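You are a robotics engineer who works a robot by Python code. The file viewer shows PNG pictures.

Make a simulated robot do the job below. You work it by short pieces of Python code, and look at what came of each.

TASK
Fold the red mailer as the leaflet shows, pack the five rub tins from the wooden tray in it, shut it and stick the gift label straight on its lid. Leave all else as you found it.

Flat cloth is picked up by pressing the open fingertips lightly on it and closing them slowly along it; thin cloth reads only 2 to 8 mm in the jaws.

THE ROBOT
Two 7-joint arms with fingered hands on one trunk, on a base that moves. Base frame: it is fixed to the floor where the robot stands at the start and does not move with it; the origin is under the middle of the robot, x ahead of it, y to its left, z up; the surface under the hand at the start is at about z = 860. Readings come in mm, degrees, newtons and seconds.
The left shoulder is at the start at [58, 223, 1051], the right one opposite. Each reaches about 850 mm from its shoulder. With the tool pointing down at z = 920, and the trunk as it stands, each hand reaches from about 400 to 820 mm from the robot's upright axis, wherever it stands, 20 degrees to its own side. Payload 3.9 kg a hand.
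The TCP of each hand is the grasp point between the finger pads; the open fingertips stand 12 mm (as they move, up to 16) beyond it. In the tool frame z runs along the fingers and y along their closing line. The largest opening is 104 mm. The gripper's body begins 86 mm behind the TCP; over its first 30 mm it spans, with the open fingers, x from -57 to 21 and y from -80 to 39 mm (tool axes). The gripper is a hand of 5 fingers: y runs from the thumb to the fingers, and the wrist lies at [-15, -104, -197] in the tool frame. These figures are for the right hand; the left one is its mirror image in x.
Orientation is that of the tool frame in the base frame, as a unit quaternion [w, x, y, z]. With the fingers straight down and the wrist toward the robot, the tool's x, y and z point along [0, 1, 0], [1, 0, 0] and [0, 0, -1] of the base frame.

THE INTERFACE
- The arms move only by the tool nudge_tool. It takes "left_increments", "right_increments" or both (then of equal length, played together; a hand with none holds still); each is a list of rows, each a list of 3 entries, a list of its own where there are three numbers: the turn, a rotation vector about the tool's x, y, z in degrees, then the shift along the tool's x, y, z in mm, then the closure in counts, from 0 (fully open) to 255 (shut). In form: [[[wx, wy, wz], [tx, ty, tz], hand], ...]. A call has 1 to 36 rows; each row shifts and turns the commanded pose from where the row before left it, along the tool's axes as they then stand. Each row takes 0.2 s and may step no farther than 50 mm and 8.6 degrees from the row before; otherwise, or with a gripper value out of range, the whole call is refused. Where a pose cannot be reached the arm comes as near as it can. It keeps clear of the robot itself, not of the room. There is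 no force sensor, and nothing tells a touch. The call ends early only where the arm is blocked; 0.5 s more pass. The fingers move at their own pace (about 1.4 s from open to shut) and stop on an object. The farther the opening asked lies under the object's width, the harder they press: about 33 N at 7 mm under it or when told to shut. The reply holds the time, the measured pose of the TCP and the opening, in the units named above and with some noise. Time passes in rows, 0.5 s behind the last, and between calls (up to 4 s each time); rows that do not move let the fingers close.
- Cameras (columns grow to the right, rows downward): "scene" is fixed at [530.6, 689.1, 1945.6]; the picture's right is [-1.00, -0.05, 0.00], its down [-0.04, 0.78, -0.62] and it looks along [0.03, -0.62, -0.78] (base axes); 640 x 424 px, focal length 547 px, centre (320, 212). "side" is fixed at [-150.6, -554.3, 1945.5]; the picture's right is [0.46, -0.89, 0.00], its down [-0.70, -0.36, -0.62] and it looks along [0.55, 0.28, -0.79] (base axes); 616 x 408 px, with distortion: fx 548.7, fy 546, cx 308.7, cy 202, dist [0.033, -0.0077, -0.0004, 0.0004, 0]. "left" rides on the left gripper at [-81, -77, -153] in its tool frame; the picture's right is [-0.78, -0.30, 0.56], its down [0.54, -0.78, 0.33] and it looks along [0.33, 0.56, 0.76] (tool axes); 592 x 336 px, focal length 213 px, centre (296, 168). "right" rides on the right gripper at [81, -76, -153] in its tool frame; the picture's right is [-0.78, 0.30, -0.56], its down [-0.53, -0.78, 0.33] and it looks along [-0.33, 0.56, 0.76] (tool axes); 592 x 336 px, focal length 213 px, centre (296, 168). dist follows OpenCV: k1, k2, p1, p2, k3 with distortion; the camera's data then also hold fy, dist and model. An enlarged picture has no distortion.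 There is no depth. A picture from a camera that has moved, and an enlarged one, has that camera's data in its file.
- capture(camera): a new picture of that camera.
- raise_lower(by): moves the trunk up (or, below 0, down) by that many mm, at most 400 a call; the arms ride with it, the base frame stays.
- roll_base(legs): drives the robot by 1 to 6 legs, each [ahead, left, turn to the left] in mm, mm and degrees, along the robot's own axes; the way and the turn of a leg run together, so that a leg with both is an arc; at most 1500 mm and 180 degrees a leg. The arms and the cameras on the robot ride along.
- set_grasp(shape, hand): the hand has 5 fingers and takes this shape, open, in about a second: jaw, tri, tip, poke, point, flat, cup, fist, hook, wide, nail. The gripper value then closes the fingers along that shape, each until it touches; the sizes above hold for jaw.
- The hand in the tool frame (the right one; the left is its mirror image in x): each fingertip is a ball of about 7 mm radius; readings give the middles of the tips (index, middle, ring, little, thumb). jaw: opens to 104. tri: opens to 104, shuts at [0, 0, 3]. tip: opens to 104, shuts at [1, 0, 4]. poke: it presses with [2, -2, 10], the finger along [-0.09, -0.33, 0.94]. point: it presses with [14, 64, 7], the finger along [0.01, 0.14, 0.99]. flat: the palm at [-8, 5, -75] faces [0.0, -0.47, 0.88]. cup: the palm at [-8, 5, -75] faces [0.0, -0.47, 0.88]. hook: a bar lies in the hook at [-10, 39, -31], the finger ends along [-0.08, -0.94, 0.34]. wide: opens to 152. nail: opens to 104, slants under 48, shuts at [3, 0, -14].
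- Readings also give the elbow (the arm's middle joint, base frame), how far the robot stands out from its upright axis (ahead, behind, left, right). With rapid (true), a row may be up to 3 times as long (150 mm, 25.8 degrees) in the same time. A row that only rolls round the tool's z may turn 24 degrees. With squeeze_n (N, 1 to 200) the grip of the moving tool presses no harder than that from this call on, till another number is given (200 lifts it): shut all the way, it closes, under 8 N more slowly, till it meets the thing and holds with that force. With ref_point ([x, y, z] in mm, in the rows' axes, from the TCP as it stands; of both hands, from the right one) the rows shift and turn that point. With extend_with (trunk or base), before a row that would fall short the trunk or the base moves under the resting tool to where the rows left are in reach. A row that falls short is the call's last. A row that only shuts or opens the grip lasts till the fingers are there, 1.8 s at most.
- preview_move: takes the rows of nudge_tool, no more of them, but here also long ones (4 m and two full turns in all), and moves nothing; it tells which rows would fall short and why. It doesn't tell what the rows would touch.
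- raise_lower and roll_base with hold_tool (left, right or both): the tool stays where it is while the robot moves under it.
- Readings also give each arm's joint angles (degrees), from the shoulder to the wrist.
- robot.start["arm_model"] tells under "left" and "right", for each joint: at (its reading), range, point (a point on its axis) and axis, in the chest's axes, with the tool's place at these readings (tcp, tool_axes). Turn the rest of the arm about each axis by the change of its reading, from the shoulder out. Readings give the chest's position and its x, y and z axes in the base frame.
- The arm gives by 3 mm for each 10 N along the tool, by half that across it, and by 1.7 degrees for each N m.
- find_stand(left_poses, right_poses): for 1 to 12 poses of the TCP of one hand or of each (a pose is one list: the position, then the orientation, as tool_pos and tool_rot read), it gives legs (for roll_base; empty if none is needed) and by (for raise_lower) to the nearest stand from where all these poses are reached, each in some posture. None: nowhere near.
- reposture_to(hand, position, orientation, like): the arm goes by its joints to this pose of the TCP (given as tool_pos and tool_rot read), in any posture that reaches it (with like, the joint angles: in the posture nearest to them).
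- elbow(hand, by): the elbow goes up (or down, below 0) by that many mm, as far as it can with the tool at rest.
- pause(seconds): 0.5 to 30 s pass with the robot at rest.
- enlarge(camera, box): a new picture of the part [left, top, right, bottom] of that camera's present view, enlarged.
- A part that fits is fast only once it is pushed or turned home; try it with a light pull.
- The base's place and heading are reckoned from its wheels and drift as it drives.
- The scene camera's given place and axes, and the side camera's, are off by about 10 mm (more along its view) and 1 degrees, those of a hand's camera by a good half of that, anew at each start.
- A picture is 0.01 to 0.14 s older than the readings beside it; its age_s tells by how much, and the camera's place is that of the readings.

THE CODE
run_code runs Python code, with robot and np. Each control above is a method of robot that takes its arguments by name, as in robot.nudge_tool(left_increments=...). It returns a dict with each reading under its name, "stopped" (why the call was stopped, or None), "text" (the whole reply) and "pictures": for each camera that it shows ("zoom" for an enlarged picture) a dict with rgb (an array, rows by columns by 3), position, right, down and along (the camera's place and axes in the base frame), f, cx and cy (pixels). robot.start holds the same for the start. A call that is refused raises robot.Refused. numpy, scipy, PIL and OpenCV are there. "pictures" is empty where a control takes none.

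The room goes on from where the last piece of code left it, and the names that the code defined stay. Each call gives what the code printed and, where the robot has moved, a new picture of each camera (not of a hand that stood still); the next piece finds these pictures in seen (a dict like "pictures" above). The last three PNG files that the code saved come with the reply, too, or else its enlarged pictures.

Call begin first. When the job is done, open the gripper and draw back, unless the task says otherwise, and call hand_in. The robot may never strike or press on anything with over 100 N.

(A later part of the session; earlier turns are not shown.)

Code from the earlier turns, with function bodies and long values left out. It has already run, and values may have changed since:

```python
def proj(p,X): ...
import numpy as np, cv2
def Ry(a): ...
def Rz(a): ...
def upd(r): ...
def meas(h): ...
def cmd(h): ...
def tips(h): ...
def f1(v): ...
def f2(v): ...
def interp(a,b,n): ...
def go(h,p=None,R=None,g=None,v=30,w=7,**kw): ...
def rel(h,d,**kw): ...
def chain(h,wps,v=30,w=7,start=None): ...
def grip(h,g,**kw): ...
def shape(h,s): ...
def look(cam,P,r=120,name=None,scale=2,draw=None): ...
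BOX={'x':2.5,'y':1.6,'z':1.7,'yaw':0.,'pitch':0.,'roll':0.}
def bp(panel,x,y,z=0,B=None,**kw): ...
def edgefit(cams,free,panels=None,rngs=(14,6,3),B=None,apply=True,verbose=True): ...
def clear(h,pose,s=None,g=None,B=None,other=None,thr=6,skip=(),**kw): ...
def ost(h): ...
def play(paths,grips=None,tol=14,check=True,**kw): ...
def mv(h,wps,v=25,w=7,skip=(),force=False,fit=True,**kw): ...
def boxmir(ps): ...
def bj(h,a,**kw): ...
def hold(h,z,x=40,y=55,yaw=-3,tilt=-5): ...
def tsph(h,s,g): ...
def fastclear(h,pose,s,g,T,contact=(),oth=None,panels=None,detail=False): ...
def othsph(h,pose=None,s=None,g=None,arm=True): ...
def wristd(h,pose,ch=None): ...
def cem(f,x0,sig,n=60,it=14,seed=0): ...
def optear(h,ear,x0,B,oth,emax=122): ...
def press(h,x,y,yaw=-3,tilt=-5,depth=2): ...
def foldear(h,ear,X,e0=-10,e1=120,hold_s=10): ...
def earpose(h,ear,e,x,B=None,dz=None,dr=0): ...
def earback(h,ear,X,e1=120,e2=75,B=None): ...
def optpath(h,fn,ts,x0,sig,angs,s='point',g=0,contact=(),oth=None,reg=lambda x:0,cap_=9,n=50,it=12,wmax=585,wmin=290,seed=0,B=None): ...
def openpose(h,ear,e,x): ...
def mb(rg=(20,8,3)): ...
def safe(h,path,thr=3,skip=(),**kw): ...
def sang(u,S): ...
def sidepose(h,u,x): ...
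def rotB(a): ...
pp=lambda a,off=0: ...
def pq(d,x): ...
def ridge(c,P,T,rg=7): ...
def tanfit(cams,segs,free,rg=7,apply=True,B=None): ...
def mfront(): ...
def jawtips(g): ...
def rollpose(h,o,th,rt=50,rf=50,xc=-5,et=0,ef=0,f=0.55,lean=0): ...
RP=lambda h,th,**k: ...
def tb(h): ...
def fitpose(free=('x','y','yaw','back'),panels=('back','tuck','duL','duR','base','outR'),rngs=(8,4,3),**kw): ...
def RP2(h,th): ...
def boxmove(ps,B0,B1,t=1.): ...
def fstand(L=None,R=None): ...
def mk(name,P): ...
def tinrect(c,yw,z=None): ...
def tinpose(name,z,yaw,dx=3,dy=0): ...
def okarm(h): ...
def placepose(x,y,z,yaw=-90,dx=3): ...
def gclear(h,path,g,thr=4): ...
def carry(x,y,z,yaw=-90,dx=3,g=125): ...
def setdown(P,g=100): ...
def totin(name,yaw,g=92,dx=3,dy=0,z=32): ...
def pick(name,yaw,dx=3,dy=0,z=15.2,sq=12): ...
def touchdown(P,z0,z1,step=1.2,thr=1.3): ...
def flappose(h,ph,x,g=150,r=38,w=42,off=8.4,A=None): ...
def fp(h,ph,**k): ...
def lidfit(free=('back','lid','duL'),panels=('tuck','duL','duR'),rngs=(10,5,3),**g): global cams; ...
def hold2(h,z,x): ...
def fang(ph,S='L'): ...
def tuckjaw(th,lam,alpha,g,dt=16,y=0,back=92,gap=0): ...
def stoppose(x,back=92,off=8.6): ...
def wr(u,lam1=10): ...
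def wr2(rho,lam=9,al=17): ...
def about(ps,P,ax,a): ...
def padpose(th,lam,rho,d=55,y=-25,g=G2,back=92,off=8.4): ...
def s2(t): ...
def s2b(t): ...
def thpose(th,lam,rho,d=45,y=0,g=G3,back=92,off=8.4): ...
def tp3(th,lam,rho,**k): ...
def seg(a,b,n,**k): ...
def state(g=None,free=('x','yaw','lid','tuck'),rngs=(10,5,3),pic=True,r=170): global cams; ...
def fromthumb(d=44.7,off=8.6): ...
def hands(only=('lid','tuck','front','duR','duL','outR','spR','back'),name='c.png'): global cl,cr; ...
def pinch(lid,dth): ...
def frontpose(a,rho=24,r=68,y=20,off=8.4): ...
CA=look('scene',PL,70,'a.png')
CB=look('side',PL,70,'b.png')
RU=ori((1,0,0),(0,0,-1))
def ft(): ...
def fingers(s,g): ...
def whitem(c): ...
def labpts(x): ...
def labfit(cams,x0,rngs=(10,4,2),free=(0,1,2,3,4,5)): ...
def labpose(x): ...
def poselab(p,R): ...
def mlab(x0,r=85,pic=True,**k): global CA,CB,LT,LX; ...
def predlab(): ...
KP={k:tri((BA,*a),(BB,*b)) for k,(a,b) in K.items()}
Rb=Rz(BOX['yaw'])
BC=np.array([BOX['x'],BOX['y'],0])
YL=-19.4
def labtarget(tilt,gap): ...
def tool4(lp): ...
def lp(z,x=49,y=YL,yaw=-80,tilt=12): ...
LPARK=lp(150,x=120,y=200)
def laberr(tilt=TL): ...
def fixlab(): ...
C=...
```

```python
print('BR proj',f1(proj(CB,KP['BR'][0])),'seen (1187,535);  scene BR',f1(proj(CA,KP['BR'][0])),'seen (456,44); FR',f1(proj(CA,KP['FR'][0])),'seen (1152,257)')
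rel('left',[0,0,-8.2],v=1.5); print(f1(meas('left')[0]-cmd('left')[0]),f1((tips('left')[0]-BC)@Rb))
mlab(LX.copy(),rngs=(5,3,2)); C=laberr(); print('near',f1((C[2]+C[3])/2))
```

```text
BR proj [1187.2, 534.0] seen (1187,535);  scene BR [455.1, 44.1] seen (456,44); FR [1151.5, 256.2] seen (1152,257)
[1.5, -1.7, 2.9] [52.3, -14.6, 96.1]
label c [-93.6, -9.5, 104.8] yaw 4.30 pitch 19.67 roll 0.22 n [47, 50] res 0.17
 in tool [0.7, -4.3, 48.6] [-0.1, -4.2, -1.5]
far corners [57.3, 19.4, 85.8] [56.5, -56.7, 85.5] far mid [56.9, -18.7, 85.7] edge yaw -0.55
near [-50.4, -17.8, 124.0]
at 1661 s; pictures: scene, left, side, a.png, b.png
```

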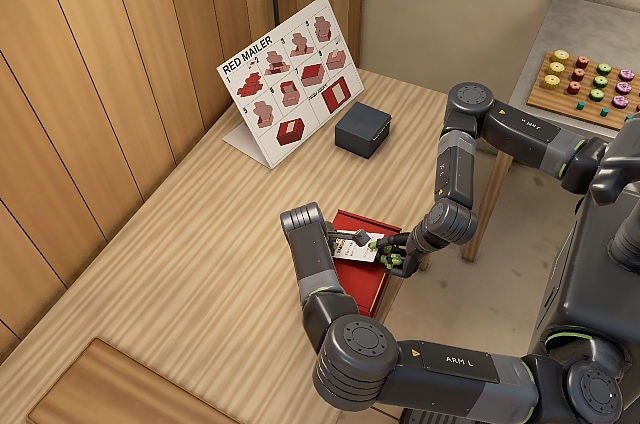

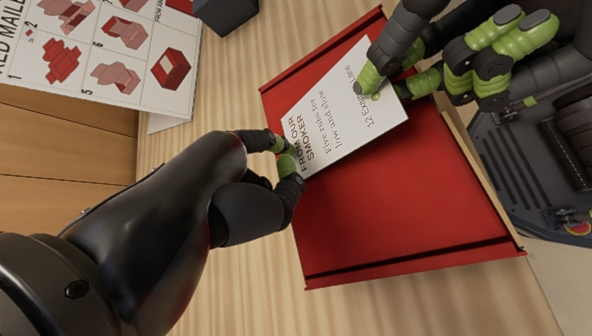

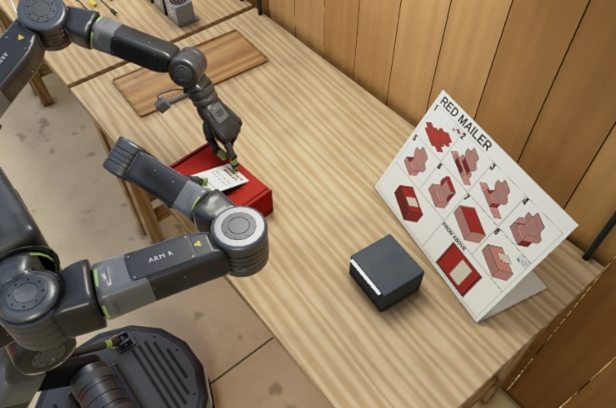

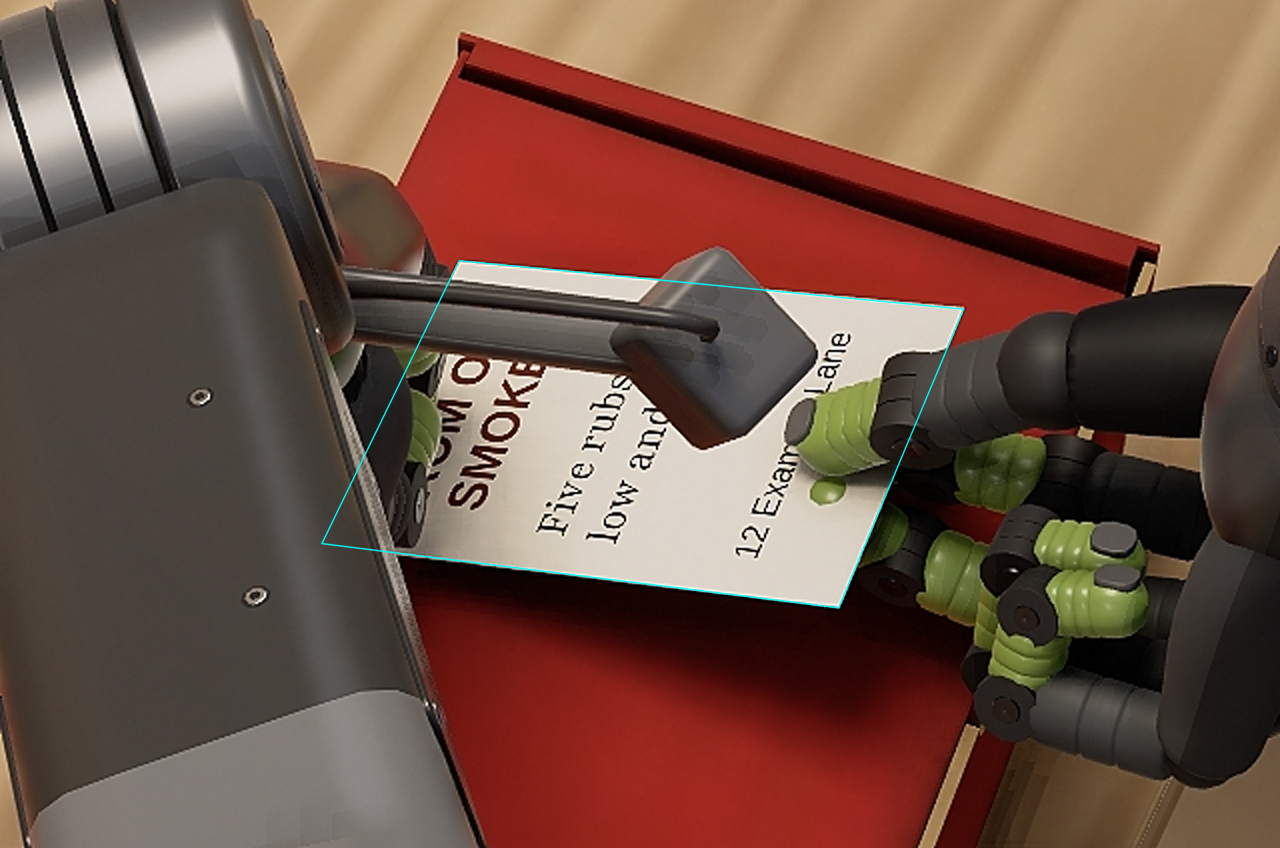

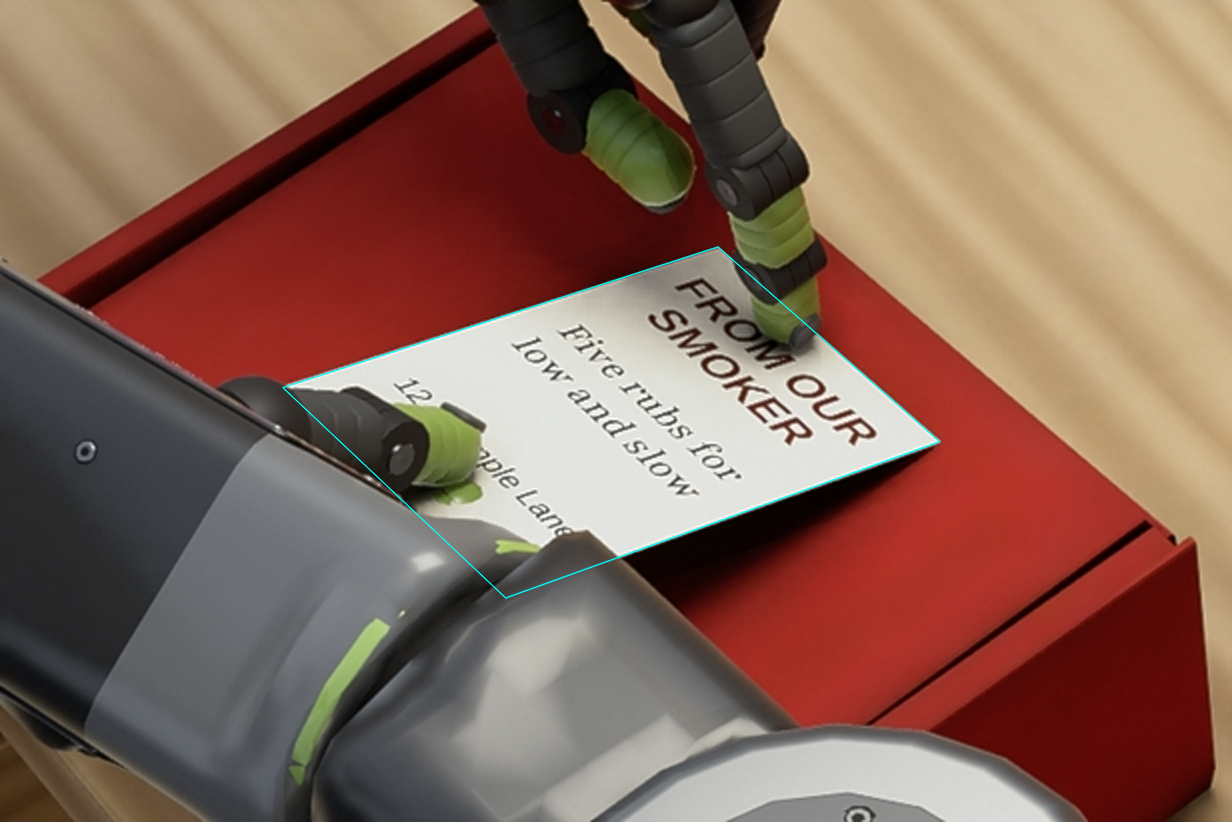

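```python
grip('right',232); print(ft()); mlab(LX.copy(),rngs=(8,3,2),pic=False); C=laberr()
d=Rb@np.array([-np.cos(np.radians(14)),0,np.sin(np.radians(14))])
rel('right',d*32,v=2.5); print(ft()); print(f1(meas('left')[0]-cmd('left')[0]))
x0=np.r_[BC+Rb@np.array([0,-18.5,84.5]),BOX['yaw']-0.4,-1,0]
mlab(x0,rngs=(8,3,2)); C=laberr(); print('near',f1(C[2]),f1(C[3])); z=look('left',tips('left')[0]-Rb[:,0]*45,85,'c.png')
```

```text
(11.7, [9.2, 11.7, 3.9], [-9.0, 12.2, 4.1], [0.4, -13.1, 3.0])
label c [-94.9, -9.6, 101.2] yaw 4.29 pitch 15.85 roll 0.26 n [40, 43] res 0.12
 in tool [0.9, -0.2, 48.8] [-0.1, -7.9, -1.4]
far corners [57.1, 19.4, 85.8] [56.4, -56.7, 85.5] far mid [56.8, -18.7, 85.7] edge yaw -0.57
(11.2, [9.2, 11.7, 3.9], [-9.0, 12.2, 4.1], [0.4, -13.1, 3.0])
[1.5, -0.2, 0.8]
label c [-98.7, -9.0, 83.7] yaw 4.17 pitch -2.15 roll 0.20 n [48, 47] res 0.12
 in tool [0.7, 11.6, 83.7] [0.3, -25.9, -1.5]
far corners [55.6, 20.2, 86.0] [54.7, -55.9, 85.8] far mid [55.1, -17.9, 85.9] edge yaw -0.61
near [-59.2, -54.7, 81.5] [-58.4, 21.4, 81.7]
at 1665 s; pictures: scene, right, left, side, a.png, b.png, c.png
```

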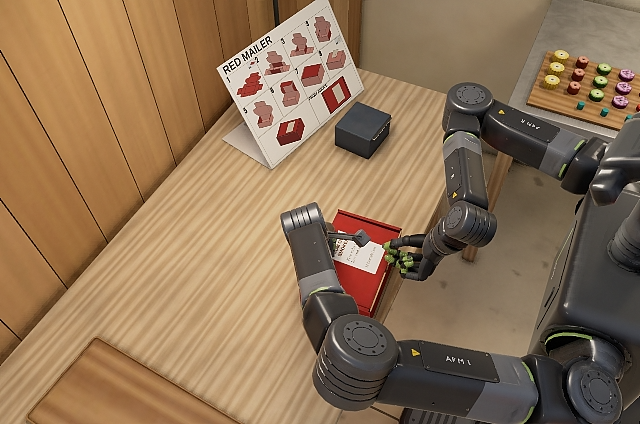

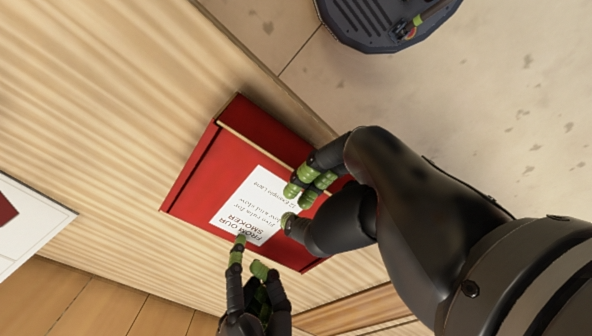

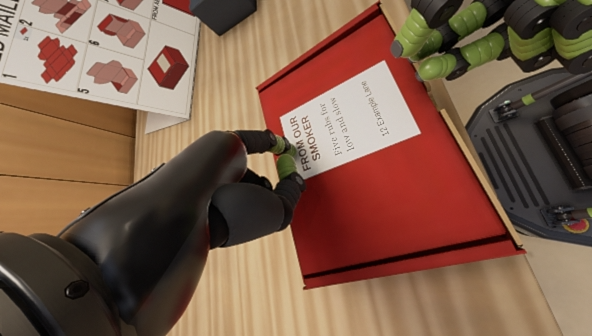

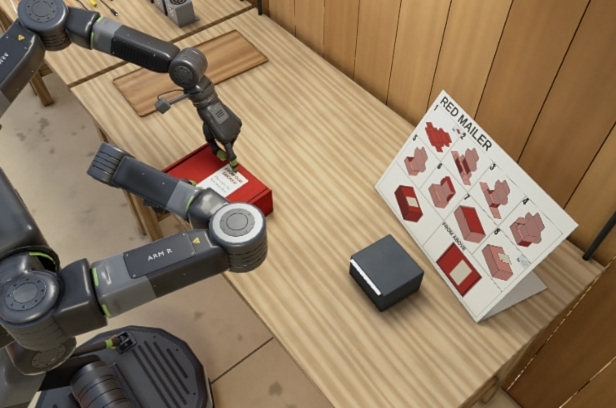

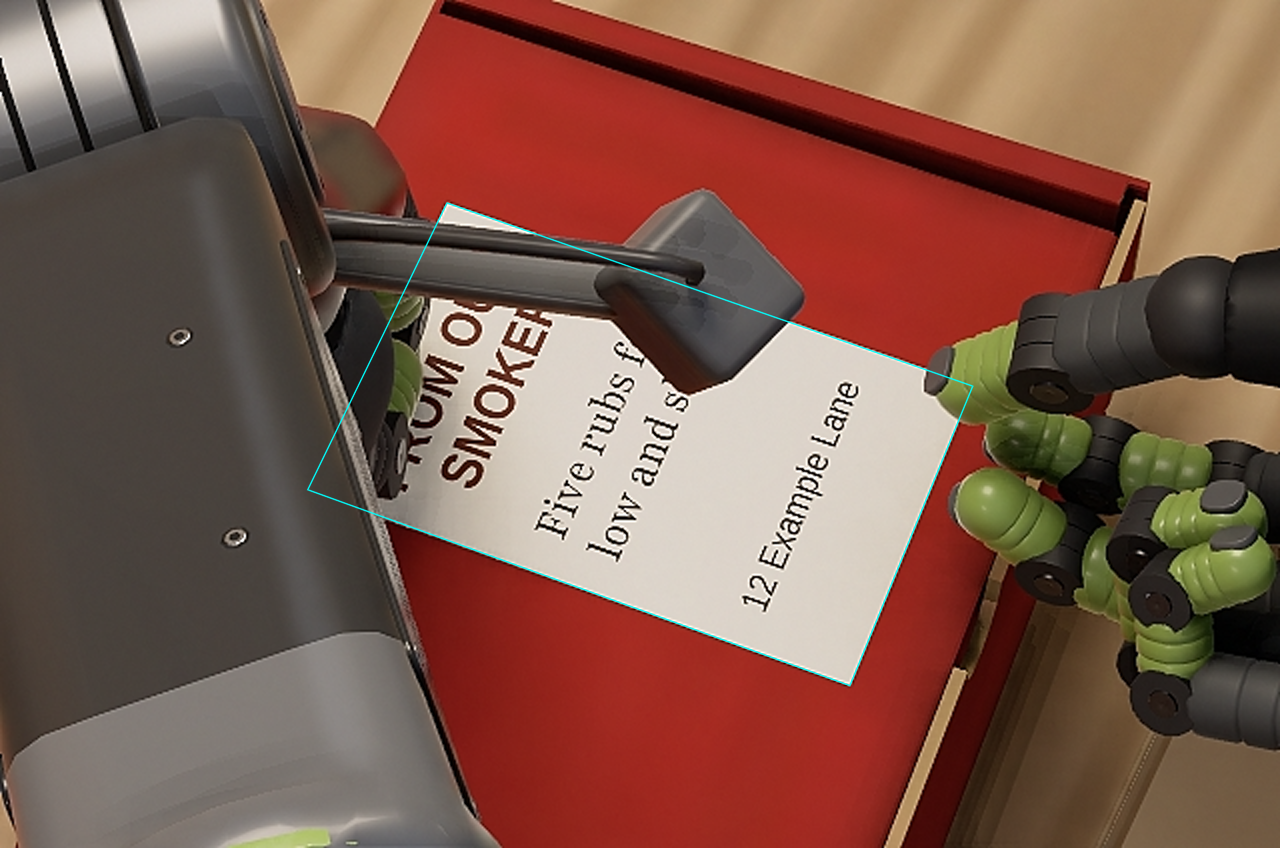

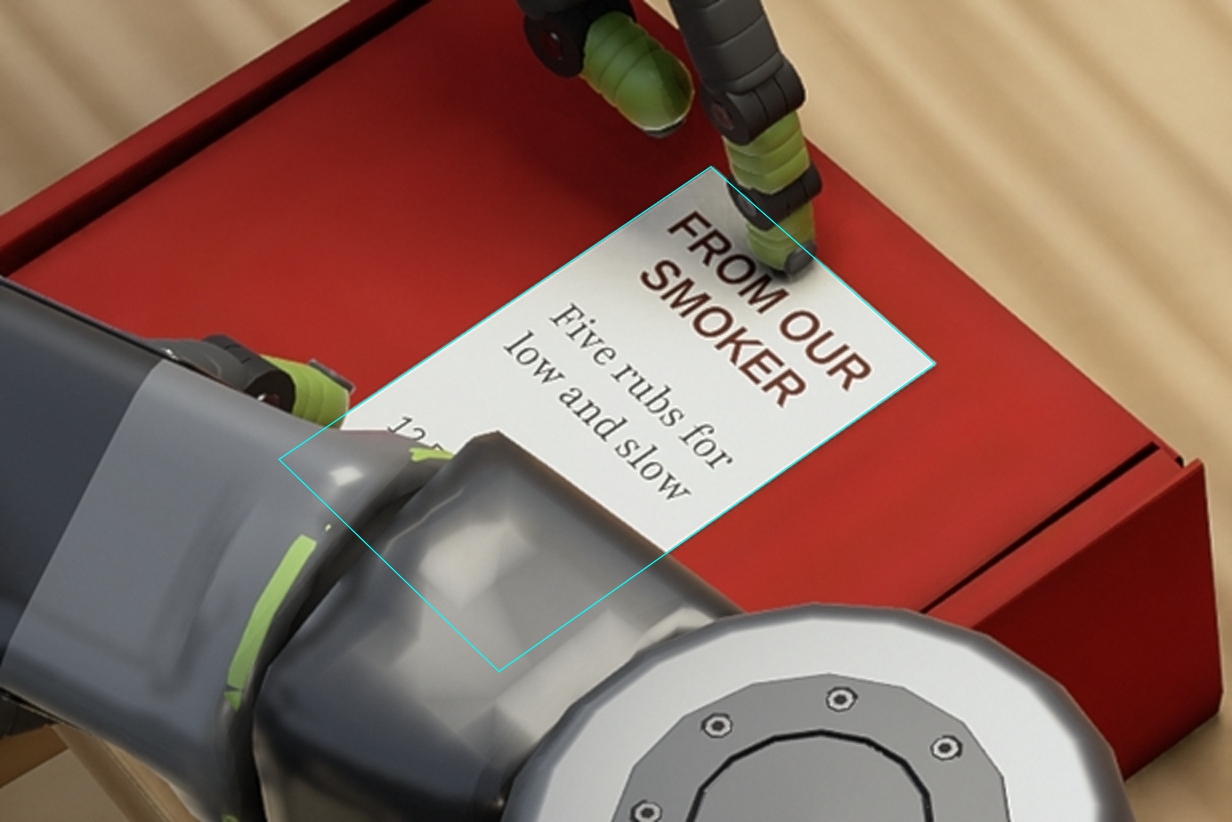

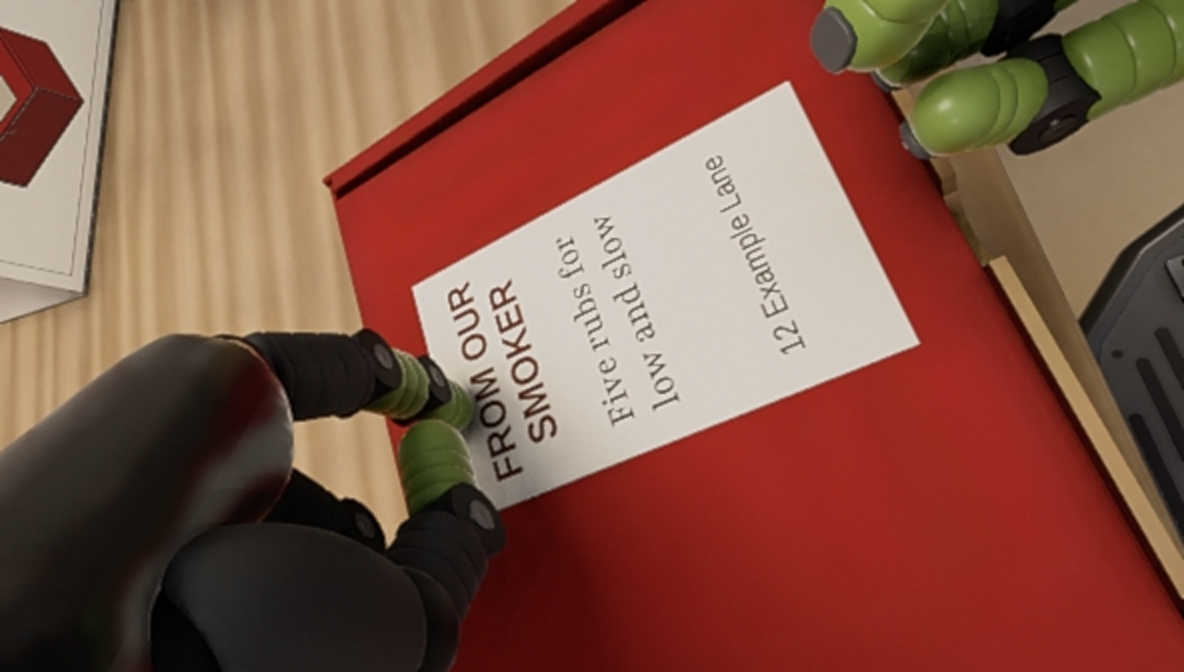

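```python
rel('left',[0,0,-3.5],v=1.5); upd(robot.pause(seconds=1)); print(f1(meas('left')[0]-cmd('left')[0]))
C=cmd('right'); w=[(C[0]+[-10,-10,45],C[1]),(np.array([-130,-260,200.]),Rz(0)@Ry(15)@RU)]
mv('right',w,v=20,w=5); okarm('right')
rel('left',[0,0,14],v=3)
def zl(x): return 92.3+(x-49)*np.tan(np.radians(2.15))
def tap(x,y,depth=3.5,hold=1.0):
    go('left',*lp(zl(x)+9,x=x,y=y),v=15); play({'left':chain('left',[lp(zl(x)+2,x=x,y=y)],v=3.5)+chain('left',[lp(zl(x)-depth,x=x,y=y)],v=1.5,start=lp(zl(x)+2,x=x,y=y))})
    upd(robot.pause(seconds=hold)); print(x,y,'err',f1((meas('left')[0]-cmd('left')[0])@Rb),'tip',f1((tips('left')[0]-BC)@Rb))
    go('left',*lp(zl(x)+9,x=x,y=y),v=4)
tap(20,-17.5); tap(-2,-17.5)
mv('left',[lp(130,x=40,y=60),LPARK],v=25)
mlab(LX.copy(),rngs=(5,3,2)); C=laberr(); print('near',f1(C[2]),f1(C[3]))
```

```text
[0.9, -1.0, 3.9]
20 -17.5 err [0.1, -2.1, 2.0] tip [19.1, -19.6, 91.7]
-2 -17.5 err [0.5, -1.0, 2.8] tip [-2.6, -18.5, 91.4]
label c [-98.7, -9.0, 83.8] yaw 4.16 pitch -2.22 roll 0.19 n [88, 88] res 0.10
 in tool [-249.4, 104.2, 60.3] [4.6, -17.4, -1.2]
far corners [55.6, 20.1, 86.2] [54.8, -56.0, 85.9] far mid [55.2, -17.9, 86.0] edge yaw -0.62
near [-59.1, -54.8, 81.5] [-58.3, 21.3, 81.7]
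at 1687 s; pictures: scene, right, left, side, a.png, b.png
```

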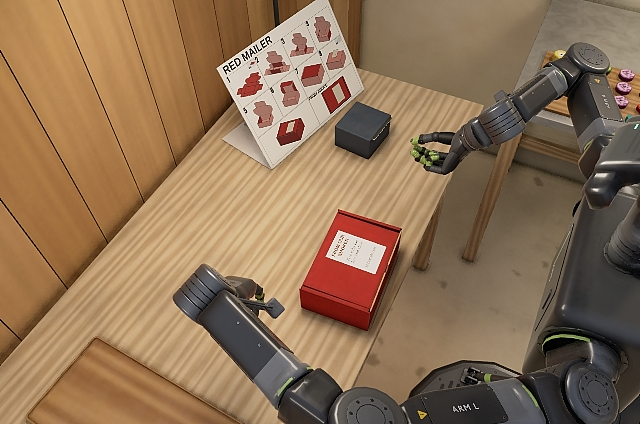

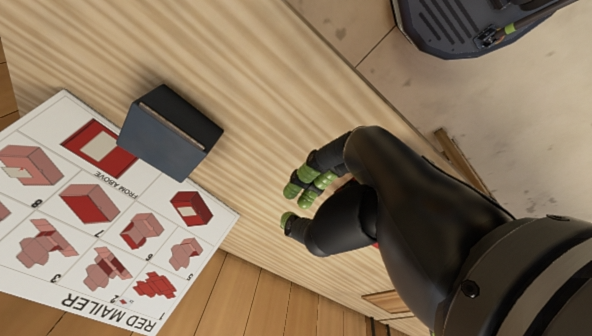

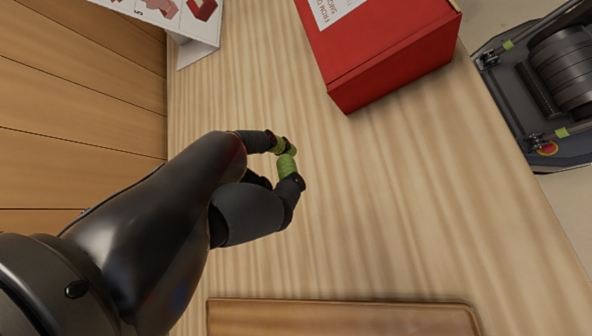

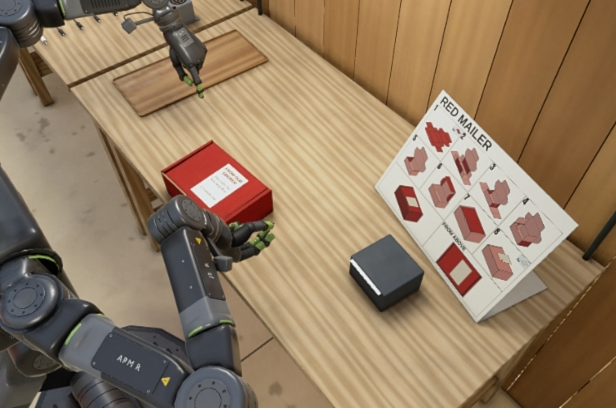

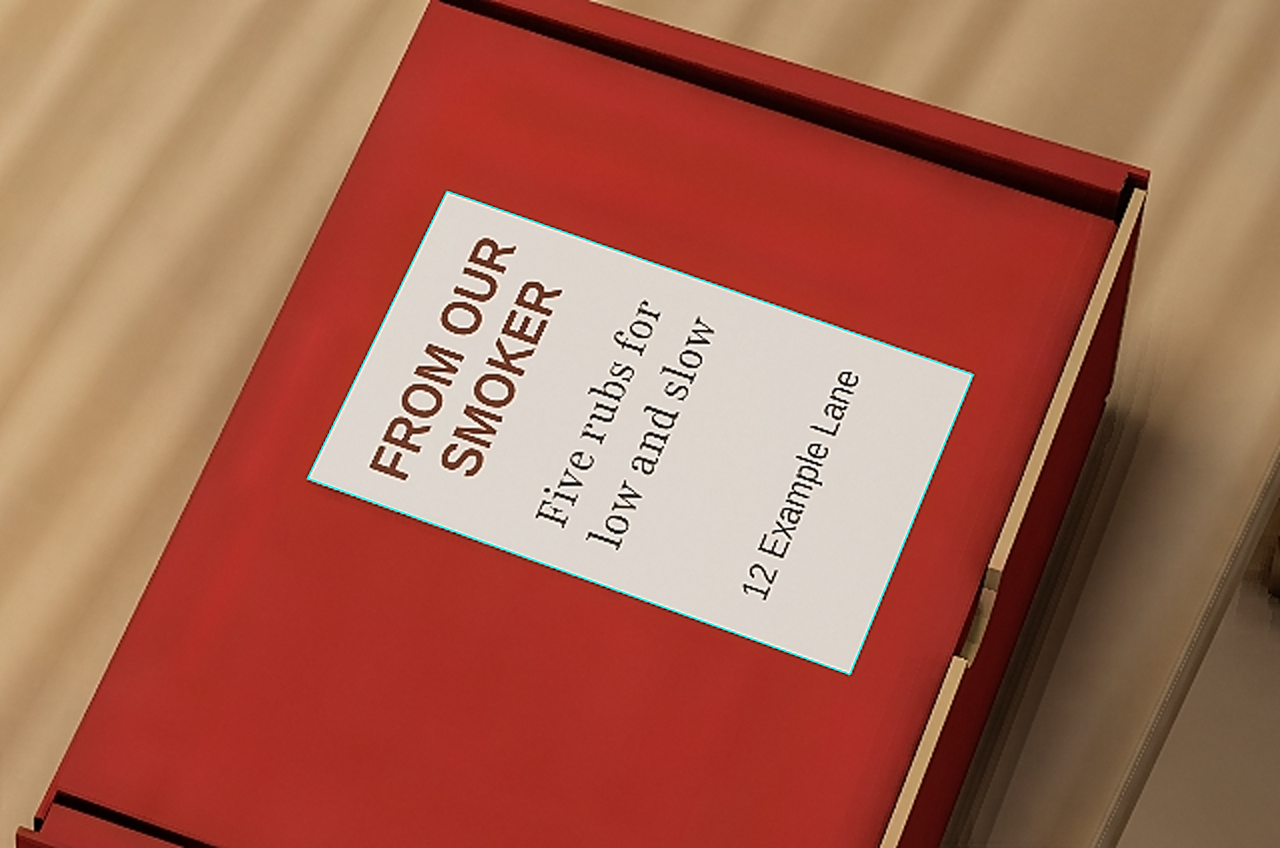

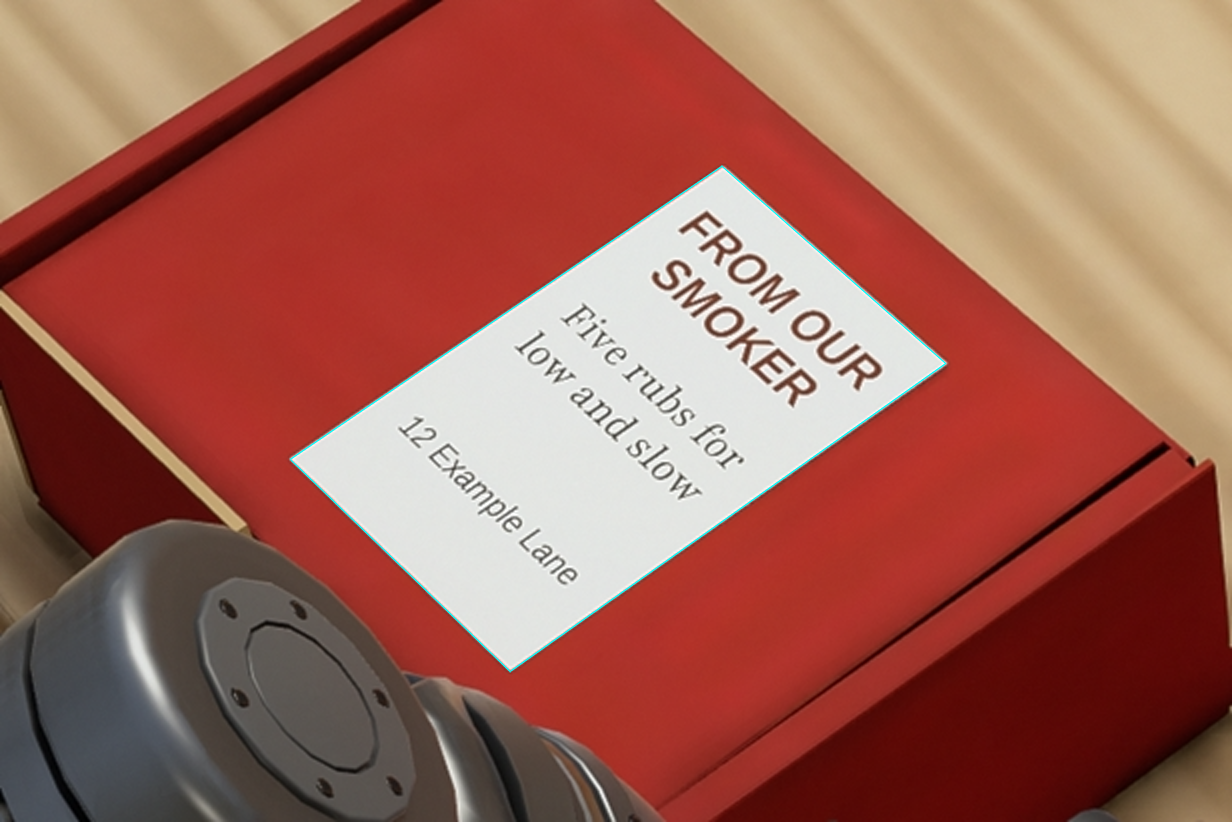

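```python
mv('right',[(np.array([-120,-330,230.]),cmd('right')[1])],v=25); okarm('right')
mv('left',[lp(130,x=40,y=60),lp(105,x=45,y=10)],v=25)
def lpt(a,b): # label coords -> box coords
    p,R=labpose(LX); v=(p+R@np.array([a,b,0.])-BC)@Rb; return round(float(v[0]),1),round(float(v[1]),1)
for a,bs in [(47,(28,-28)),(16,(-28,28)),(-16,(28,0,-28)),(-47,(-28,0,28))]:
    for b in bs: tap(*lpt(a,b+0.8),depth=4,hold=0.8)
    okarm('left')
mv('left',[lp(130,x=10,y=70),LPARK],v=25)
mlab(LX.copy(),rngs=(5,3,2),r=130); C=laberr(); print('near',f1(C[2]),f1(C[3]))
```

```text
45.5 11.0 err [-0.4, -0.6, 4.2] tip [44.7, 10.5, 93.3]
44.9 -45.0 err [-2.2, -0.6, 3.9] tip [41.9, -46.1, 93.2]
13.9 -44.7 err [0.6, 0.4, 2.8] tip [14.1, -45.0, 91.5]
14.5 11.3 err [-0.4, 0.7, 4.4] tip [12.9, 10.9, 93.0]
-17.5 11.6 err [-0.1, 1.2, 3.7] tip [-18.5, 11.7, 91.2]
-17.8 -16.3 err [-0.4, 0.4, 3.8] tip [-19.5, -16.6, 90.2]
-18.1 -44.3 err [0.3, 1.7, 2.8] tip [-19.2, -43.3, 89.4]
-49.0 -44.0 err [-1.6, 2.0, 3.6] tip [-51.9, -42.7, 88.9]
-48.7 -16.0 err [0.4, 1.6, 2.2] tip [-48.5, -15.3, 89.2]
-48.4 12.0 err [-0.6, 2.2, 3.5] tip [-49.7, 14.5, 88.3]
label c [-98.7, -9.1, 83.8] yaw 4.16 pitch -2.42 roll 0.21 n [88, 88] res 0.13
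 in tool [-319.2, 139.4, 57.6] [4.7, -17.7, -1.4]
far corners [55.5, 20.0, 86.3] [54.7, -56.1, 86.1] far mid [55.1, -18.1, 86.2] edge yaw -0.61
near [-59.2, -54.9, 81.2] [-58.4, 21.2, 81.5]
at 1741 s; pictures: scene, right, left, side, a.png, b.png
```

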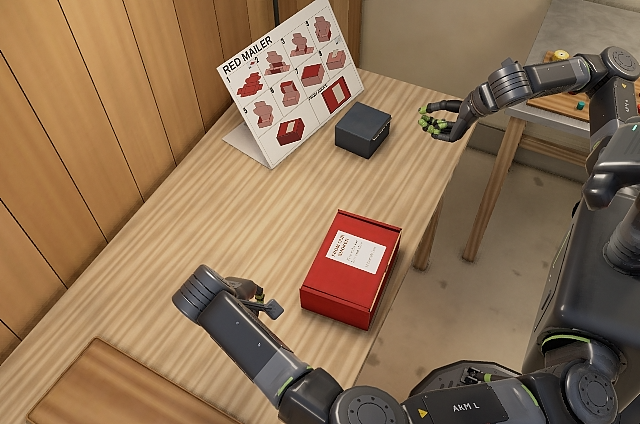

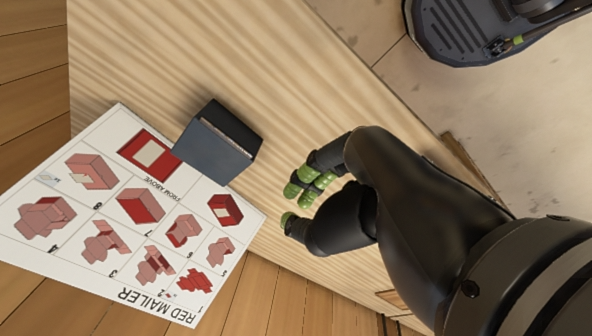

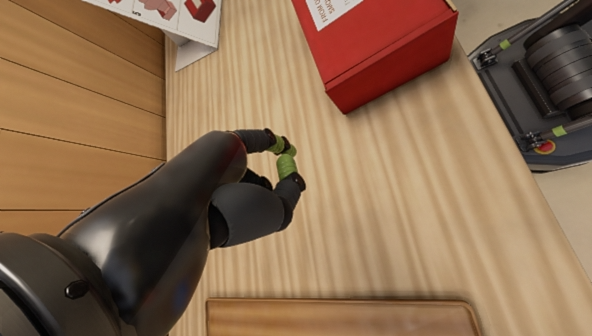

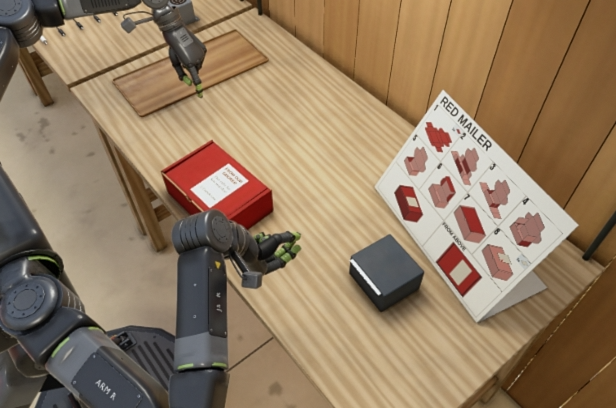

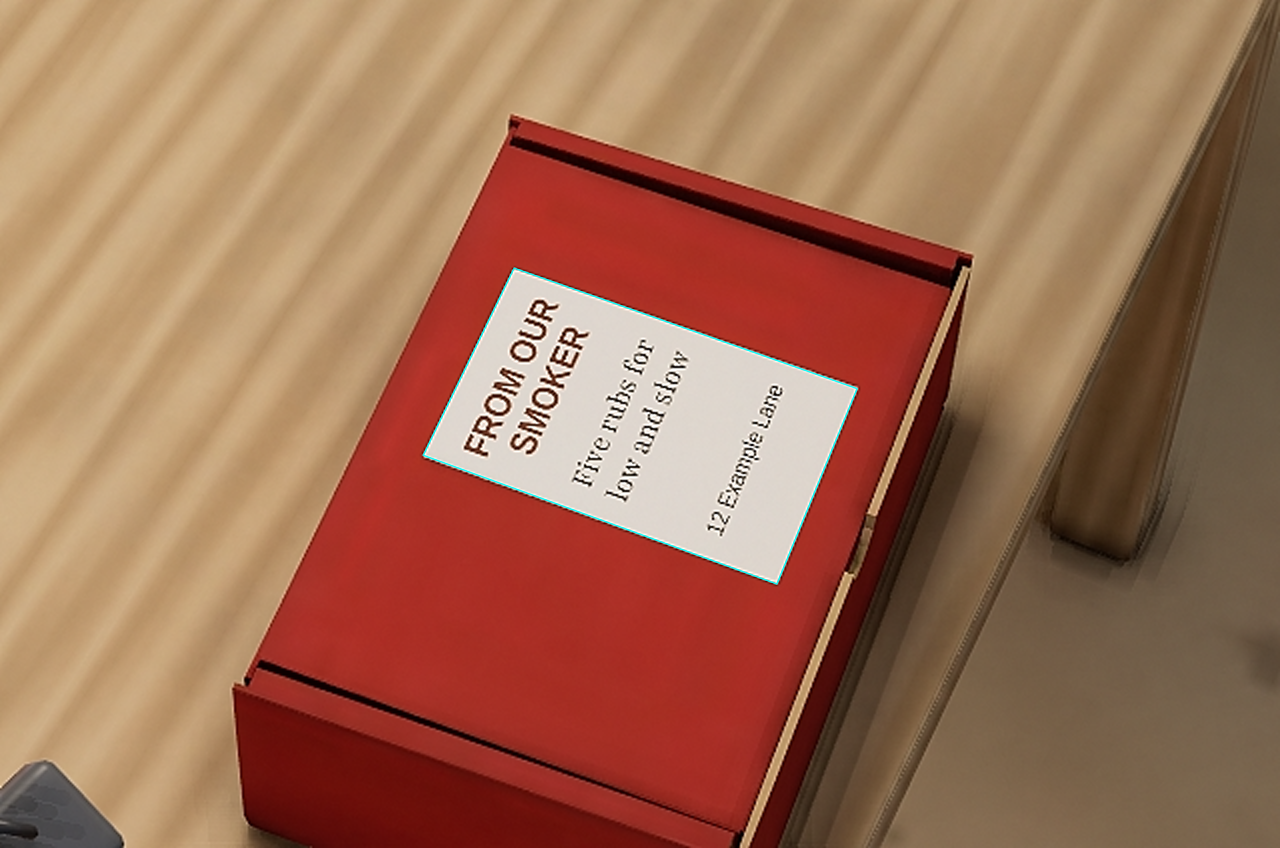

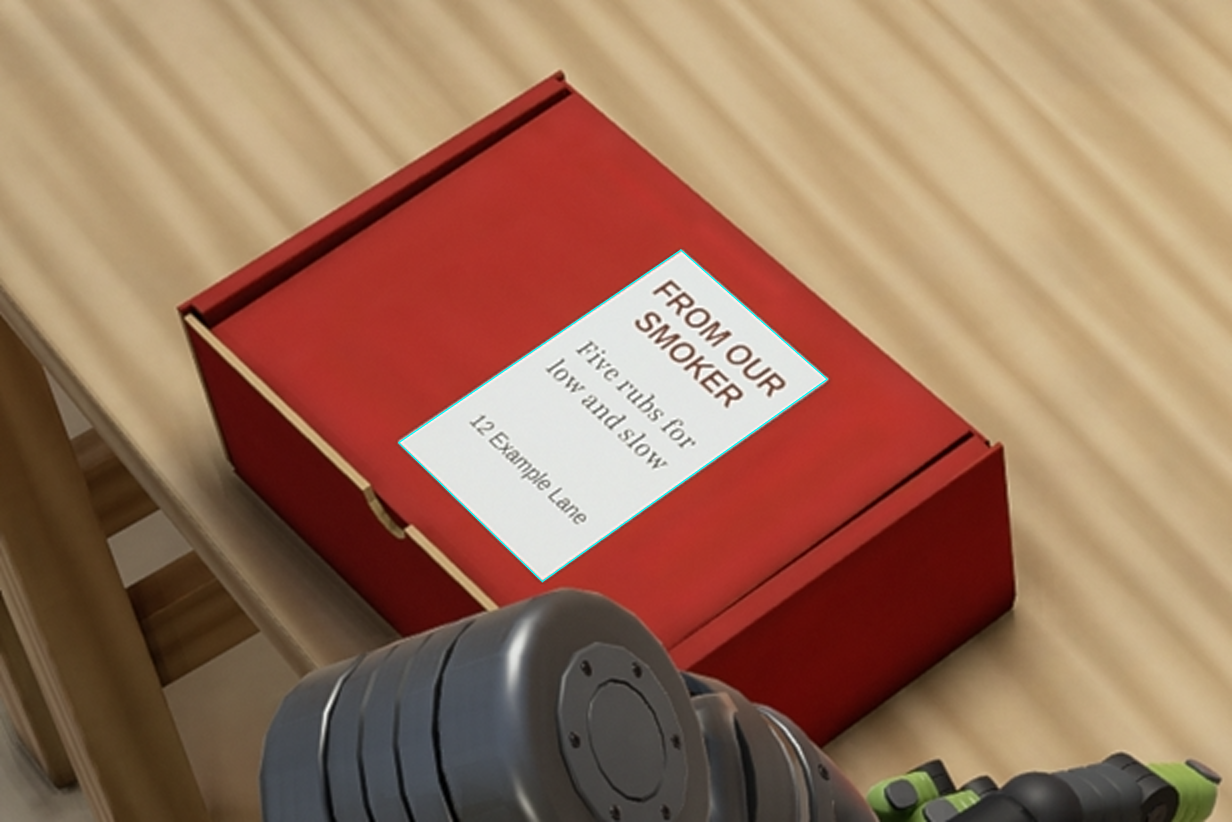

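```python
def boxcorners():
    A=look('scene',bp('base',0,0,75),135); B=look('side',bp('base',0,0,75),135)
    o=edgefit([A,B],['x','y','yaw'],panels=['outL','outR','back','spL','spR'],rngs=(6,4,3),apply=False); return o
b0=boxcorners(); L0_=LX.copy()
k=dict(tilt=-14)
mv('left',[lp(130,x=10,y=70,**k),lp(zl(0)+10,x=0,y=-14,**k)],v=25); okarm('left')
go('left',*lp(zl(0)-2.5,x=0,y=-14,**k),v=2); print(f1((meas('left')[0]-cmd('left')[0])@Rb),f1((tips('left')[0]-BC)@Rb))
go('left',*lp(zl(0)-2.5,x=6,y=-14,**k),v=1); print(f1((meas('left')[0]-cmd('left')[0])@Rb),f1((tips('left')[0]-BC)@Rb))
go('left',*lp(zl(0)+12,x=6,y=-14,**k),v=4)
mv('left',[lp(130,x=10,y=70),LPARK],v=25,force=False)
mlab(LX.copy(),rngs=(6,3,2),r=130); b1=boxcorners()
print('label moved',f2(LX[:4]-L0_[:4]),'box moved',[round(b1[k]-b0[k],2) for k in('x','y','yaw')])
```

```text
{'x': -98.37, 'y': 8.52, 'yaw': 4.72} n [95, 95] med res 0.36 
[1.5, 0.6, 1.3] [1.2, -13.0, 90.8]
[2.4, 0.2, 1.5] [8.4, -13.6, 90.1]
label c [-98.7, -9.1, 83.8] yaw 4.16 pitch -2.42 roll 0.21 n [88, 88] res 0.13
 in tool [-319.4, 138.2, 57.5] [4.6, -17.6, -1.3]
{'x': -98.38, 'y': 8.5, 'yaw': 4.73} n [95, 95] med res 0.37 
label moved [0.0, -0.0, -0.0, 0.0] box moved [-0.01, -0.02, 0.01]
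at 1754 s; pictures: scene, side, a.png, b.png
```

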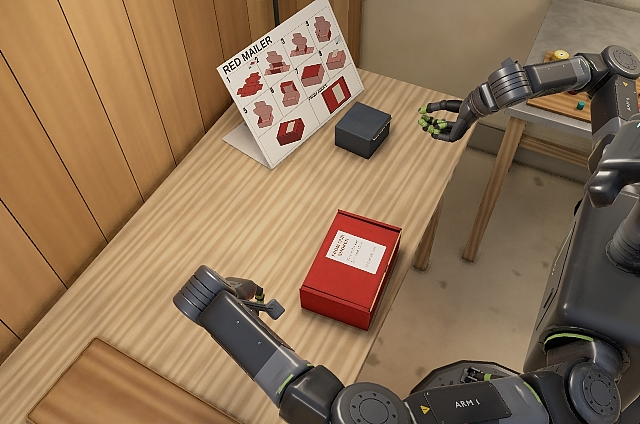

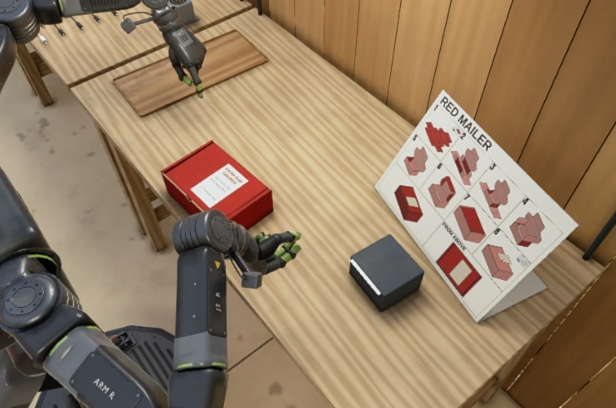

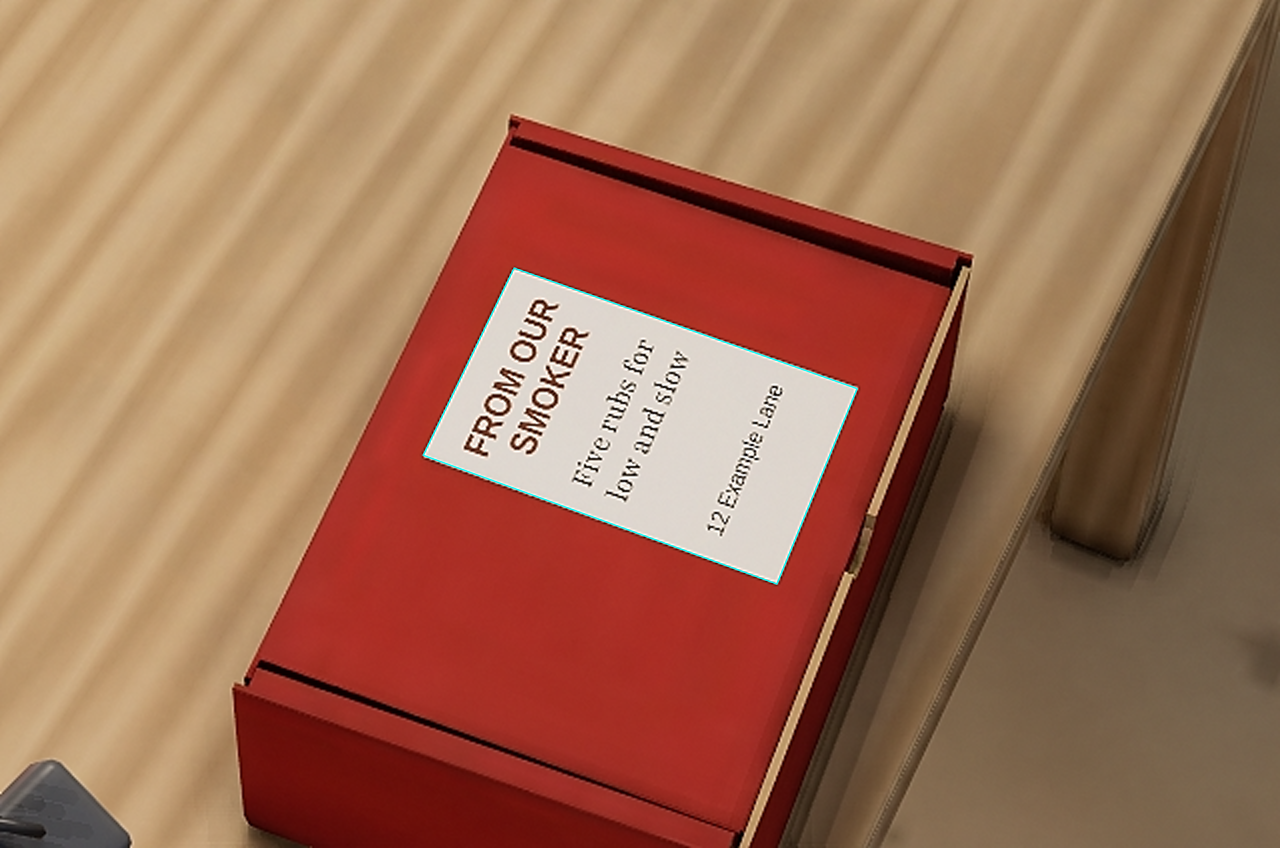

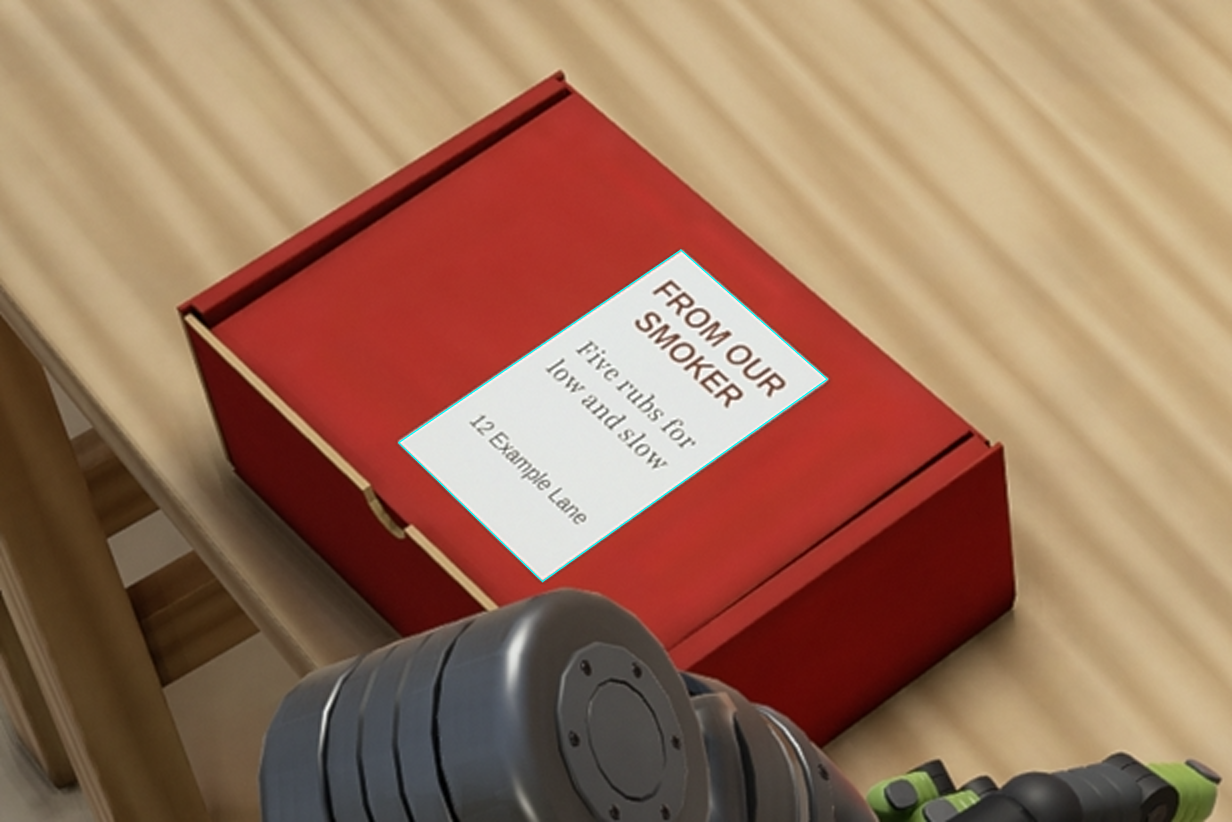

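```python
import inspect
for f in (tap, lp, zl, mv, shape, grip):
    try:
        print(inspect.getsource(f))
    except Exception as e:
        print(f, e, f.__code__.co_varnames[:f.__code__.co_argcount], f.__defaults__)
r1 = robot.capture(camera='scene')
r2 = robot.capture(camera='side')
print(r2['text'])
from PIL import Image
Image.fromarray(r1['pictures']['scene']['rgb']).resize((1280,848)).save('s1.png')
Image.fromarray(r2['pictures']['side']['rgb']).resize((1232,816)).save('s2.png')
```

```text
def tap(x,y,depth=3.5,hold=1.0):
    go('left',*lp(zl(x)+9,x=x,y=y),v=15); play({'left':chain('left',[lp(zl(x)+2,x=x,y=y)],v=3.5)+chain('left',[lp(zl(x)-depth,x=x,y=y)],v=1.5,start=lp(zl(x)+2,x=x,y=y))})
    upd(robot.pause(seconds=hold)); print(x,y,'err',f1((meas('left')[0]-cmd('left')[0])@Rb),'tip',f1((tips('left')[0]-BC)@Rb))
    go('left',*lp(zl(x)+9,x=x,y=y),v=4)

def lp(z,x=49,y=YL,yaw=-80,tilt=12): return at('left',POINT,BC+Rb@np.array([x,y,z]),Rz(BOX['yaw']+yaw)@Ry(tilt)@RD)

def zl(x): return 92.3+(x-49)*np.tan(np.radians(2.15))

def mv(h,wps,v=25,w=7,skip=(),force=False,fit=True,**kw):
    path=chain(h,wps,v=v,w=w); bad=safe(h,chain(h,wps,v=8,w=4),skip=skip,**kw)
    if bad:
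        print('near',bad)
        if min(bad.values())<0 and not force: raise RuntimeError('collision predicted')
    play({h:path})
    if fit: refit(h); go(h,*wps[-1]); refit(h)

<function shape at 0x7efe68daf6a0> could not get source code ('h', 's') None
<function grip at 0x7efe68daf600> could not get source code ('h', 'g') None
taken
at 1754 s; pictures: s1.png, s2.png
```

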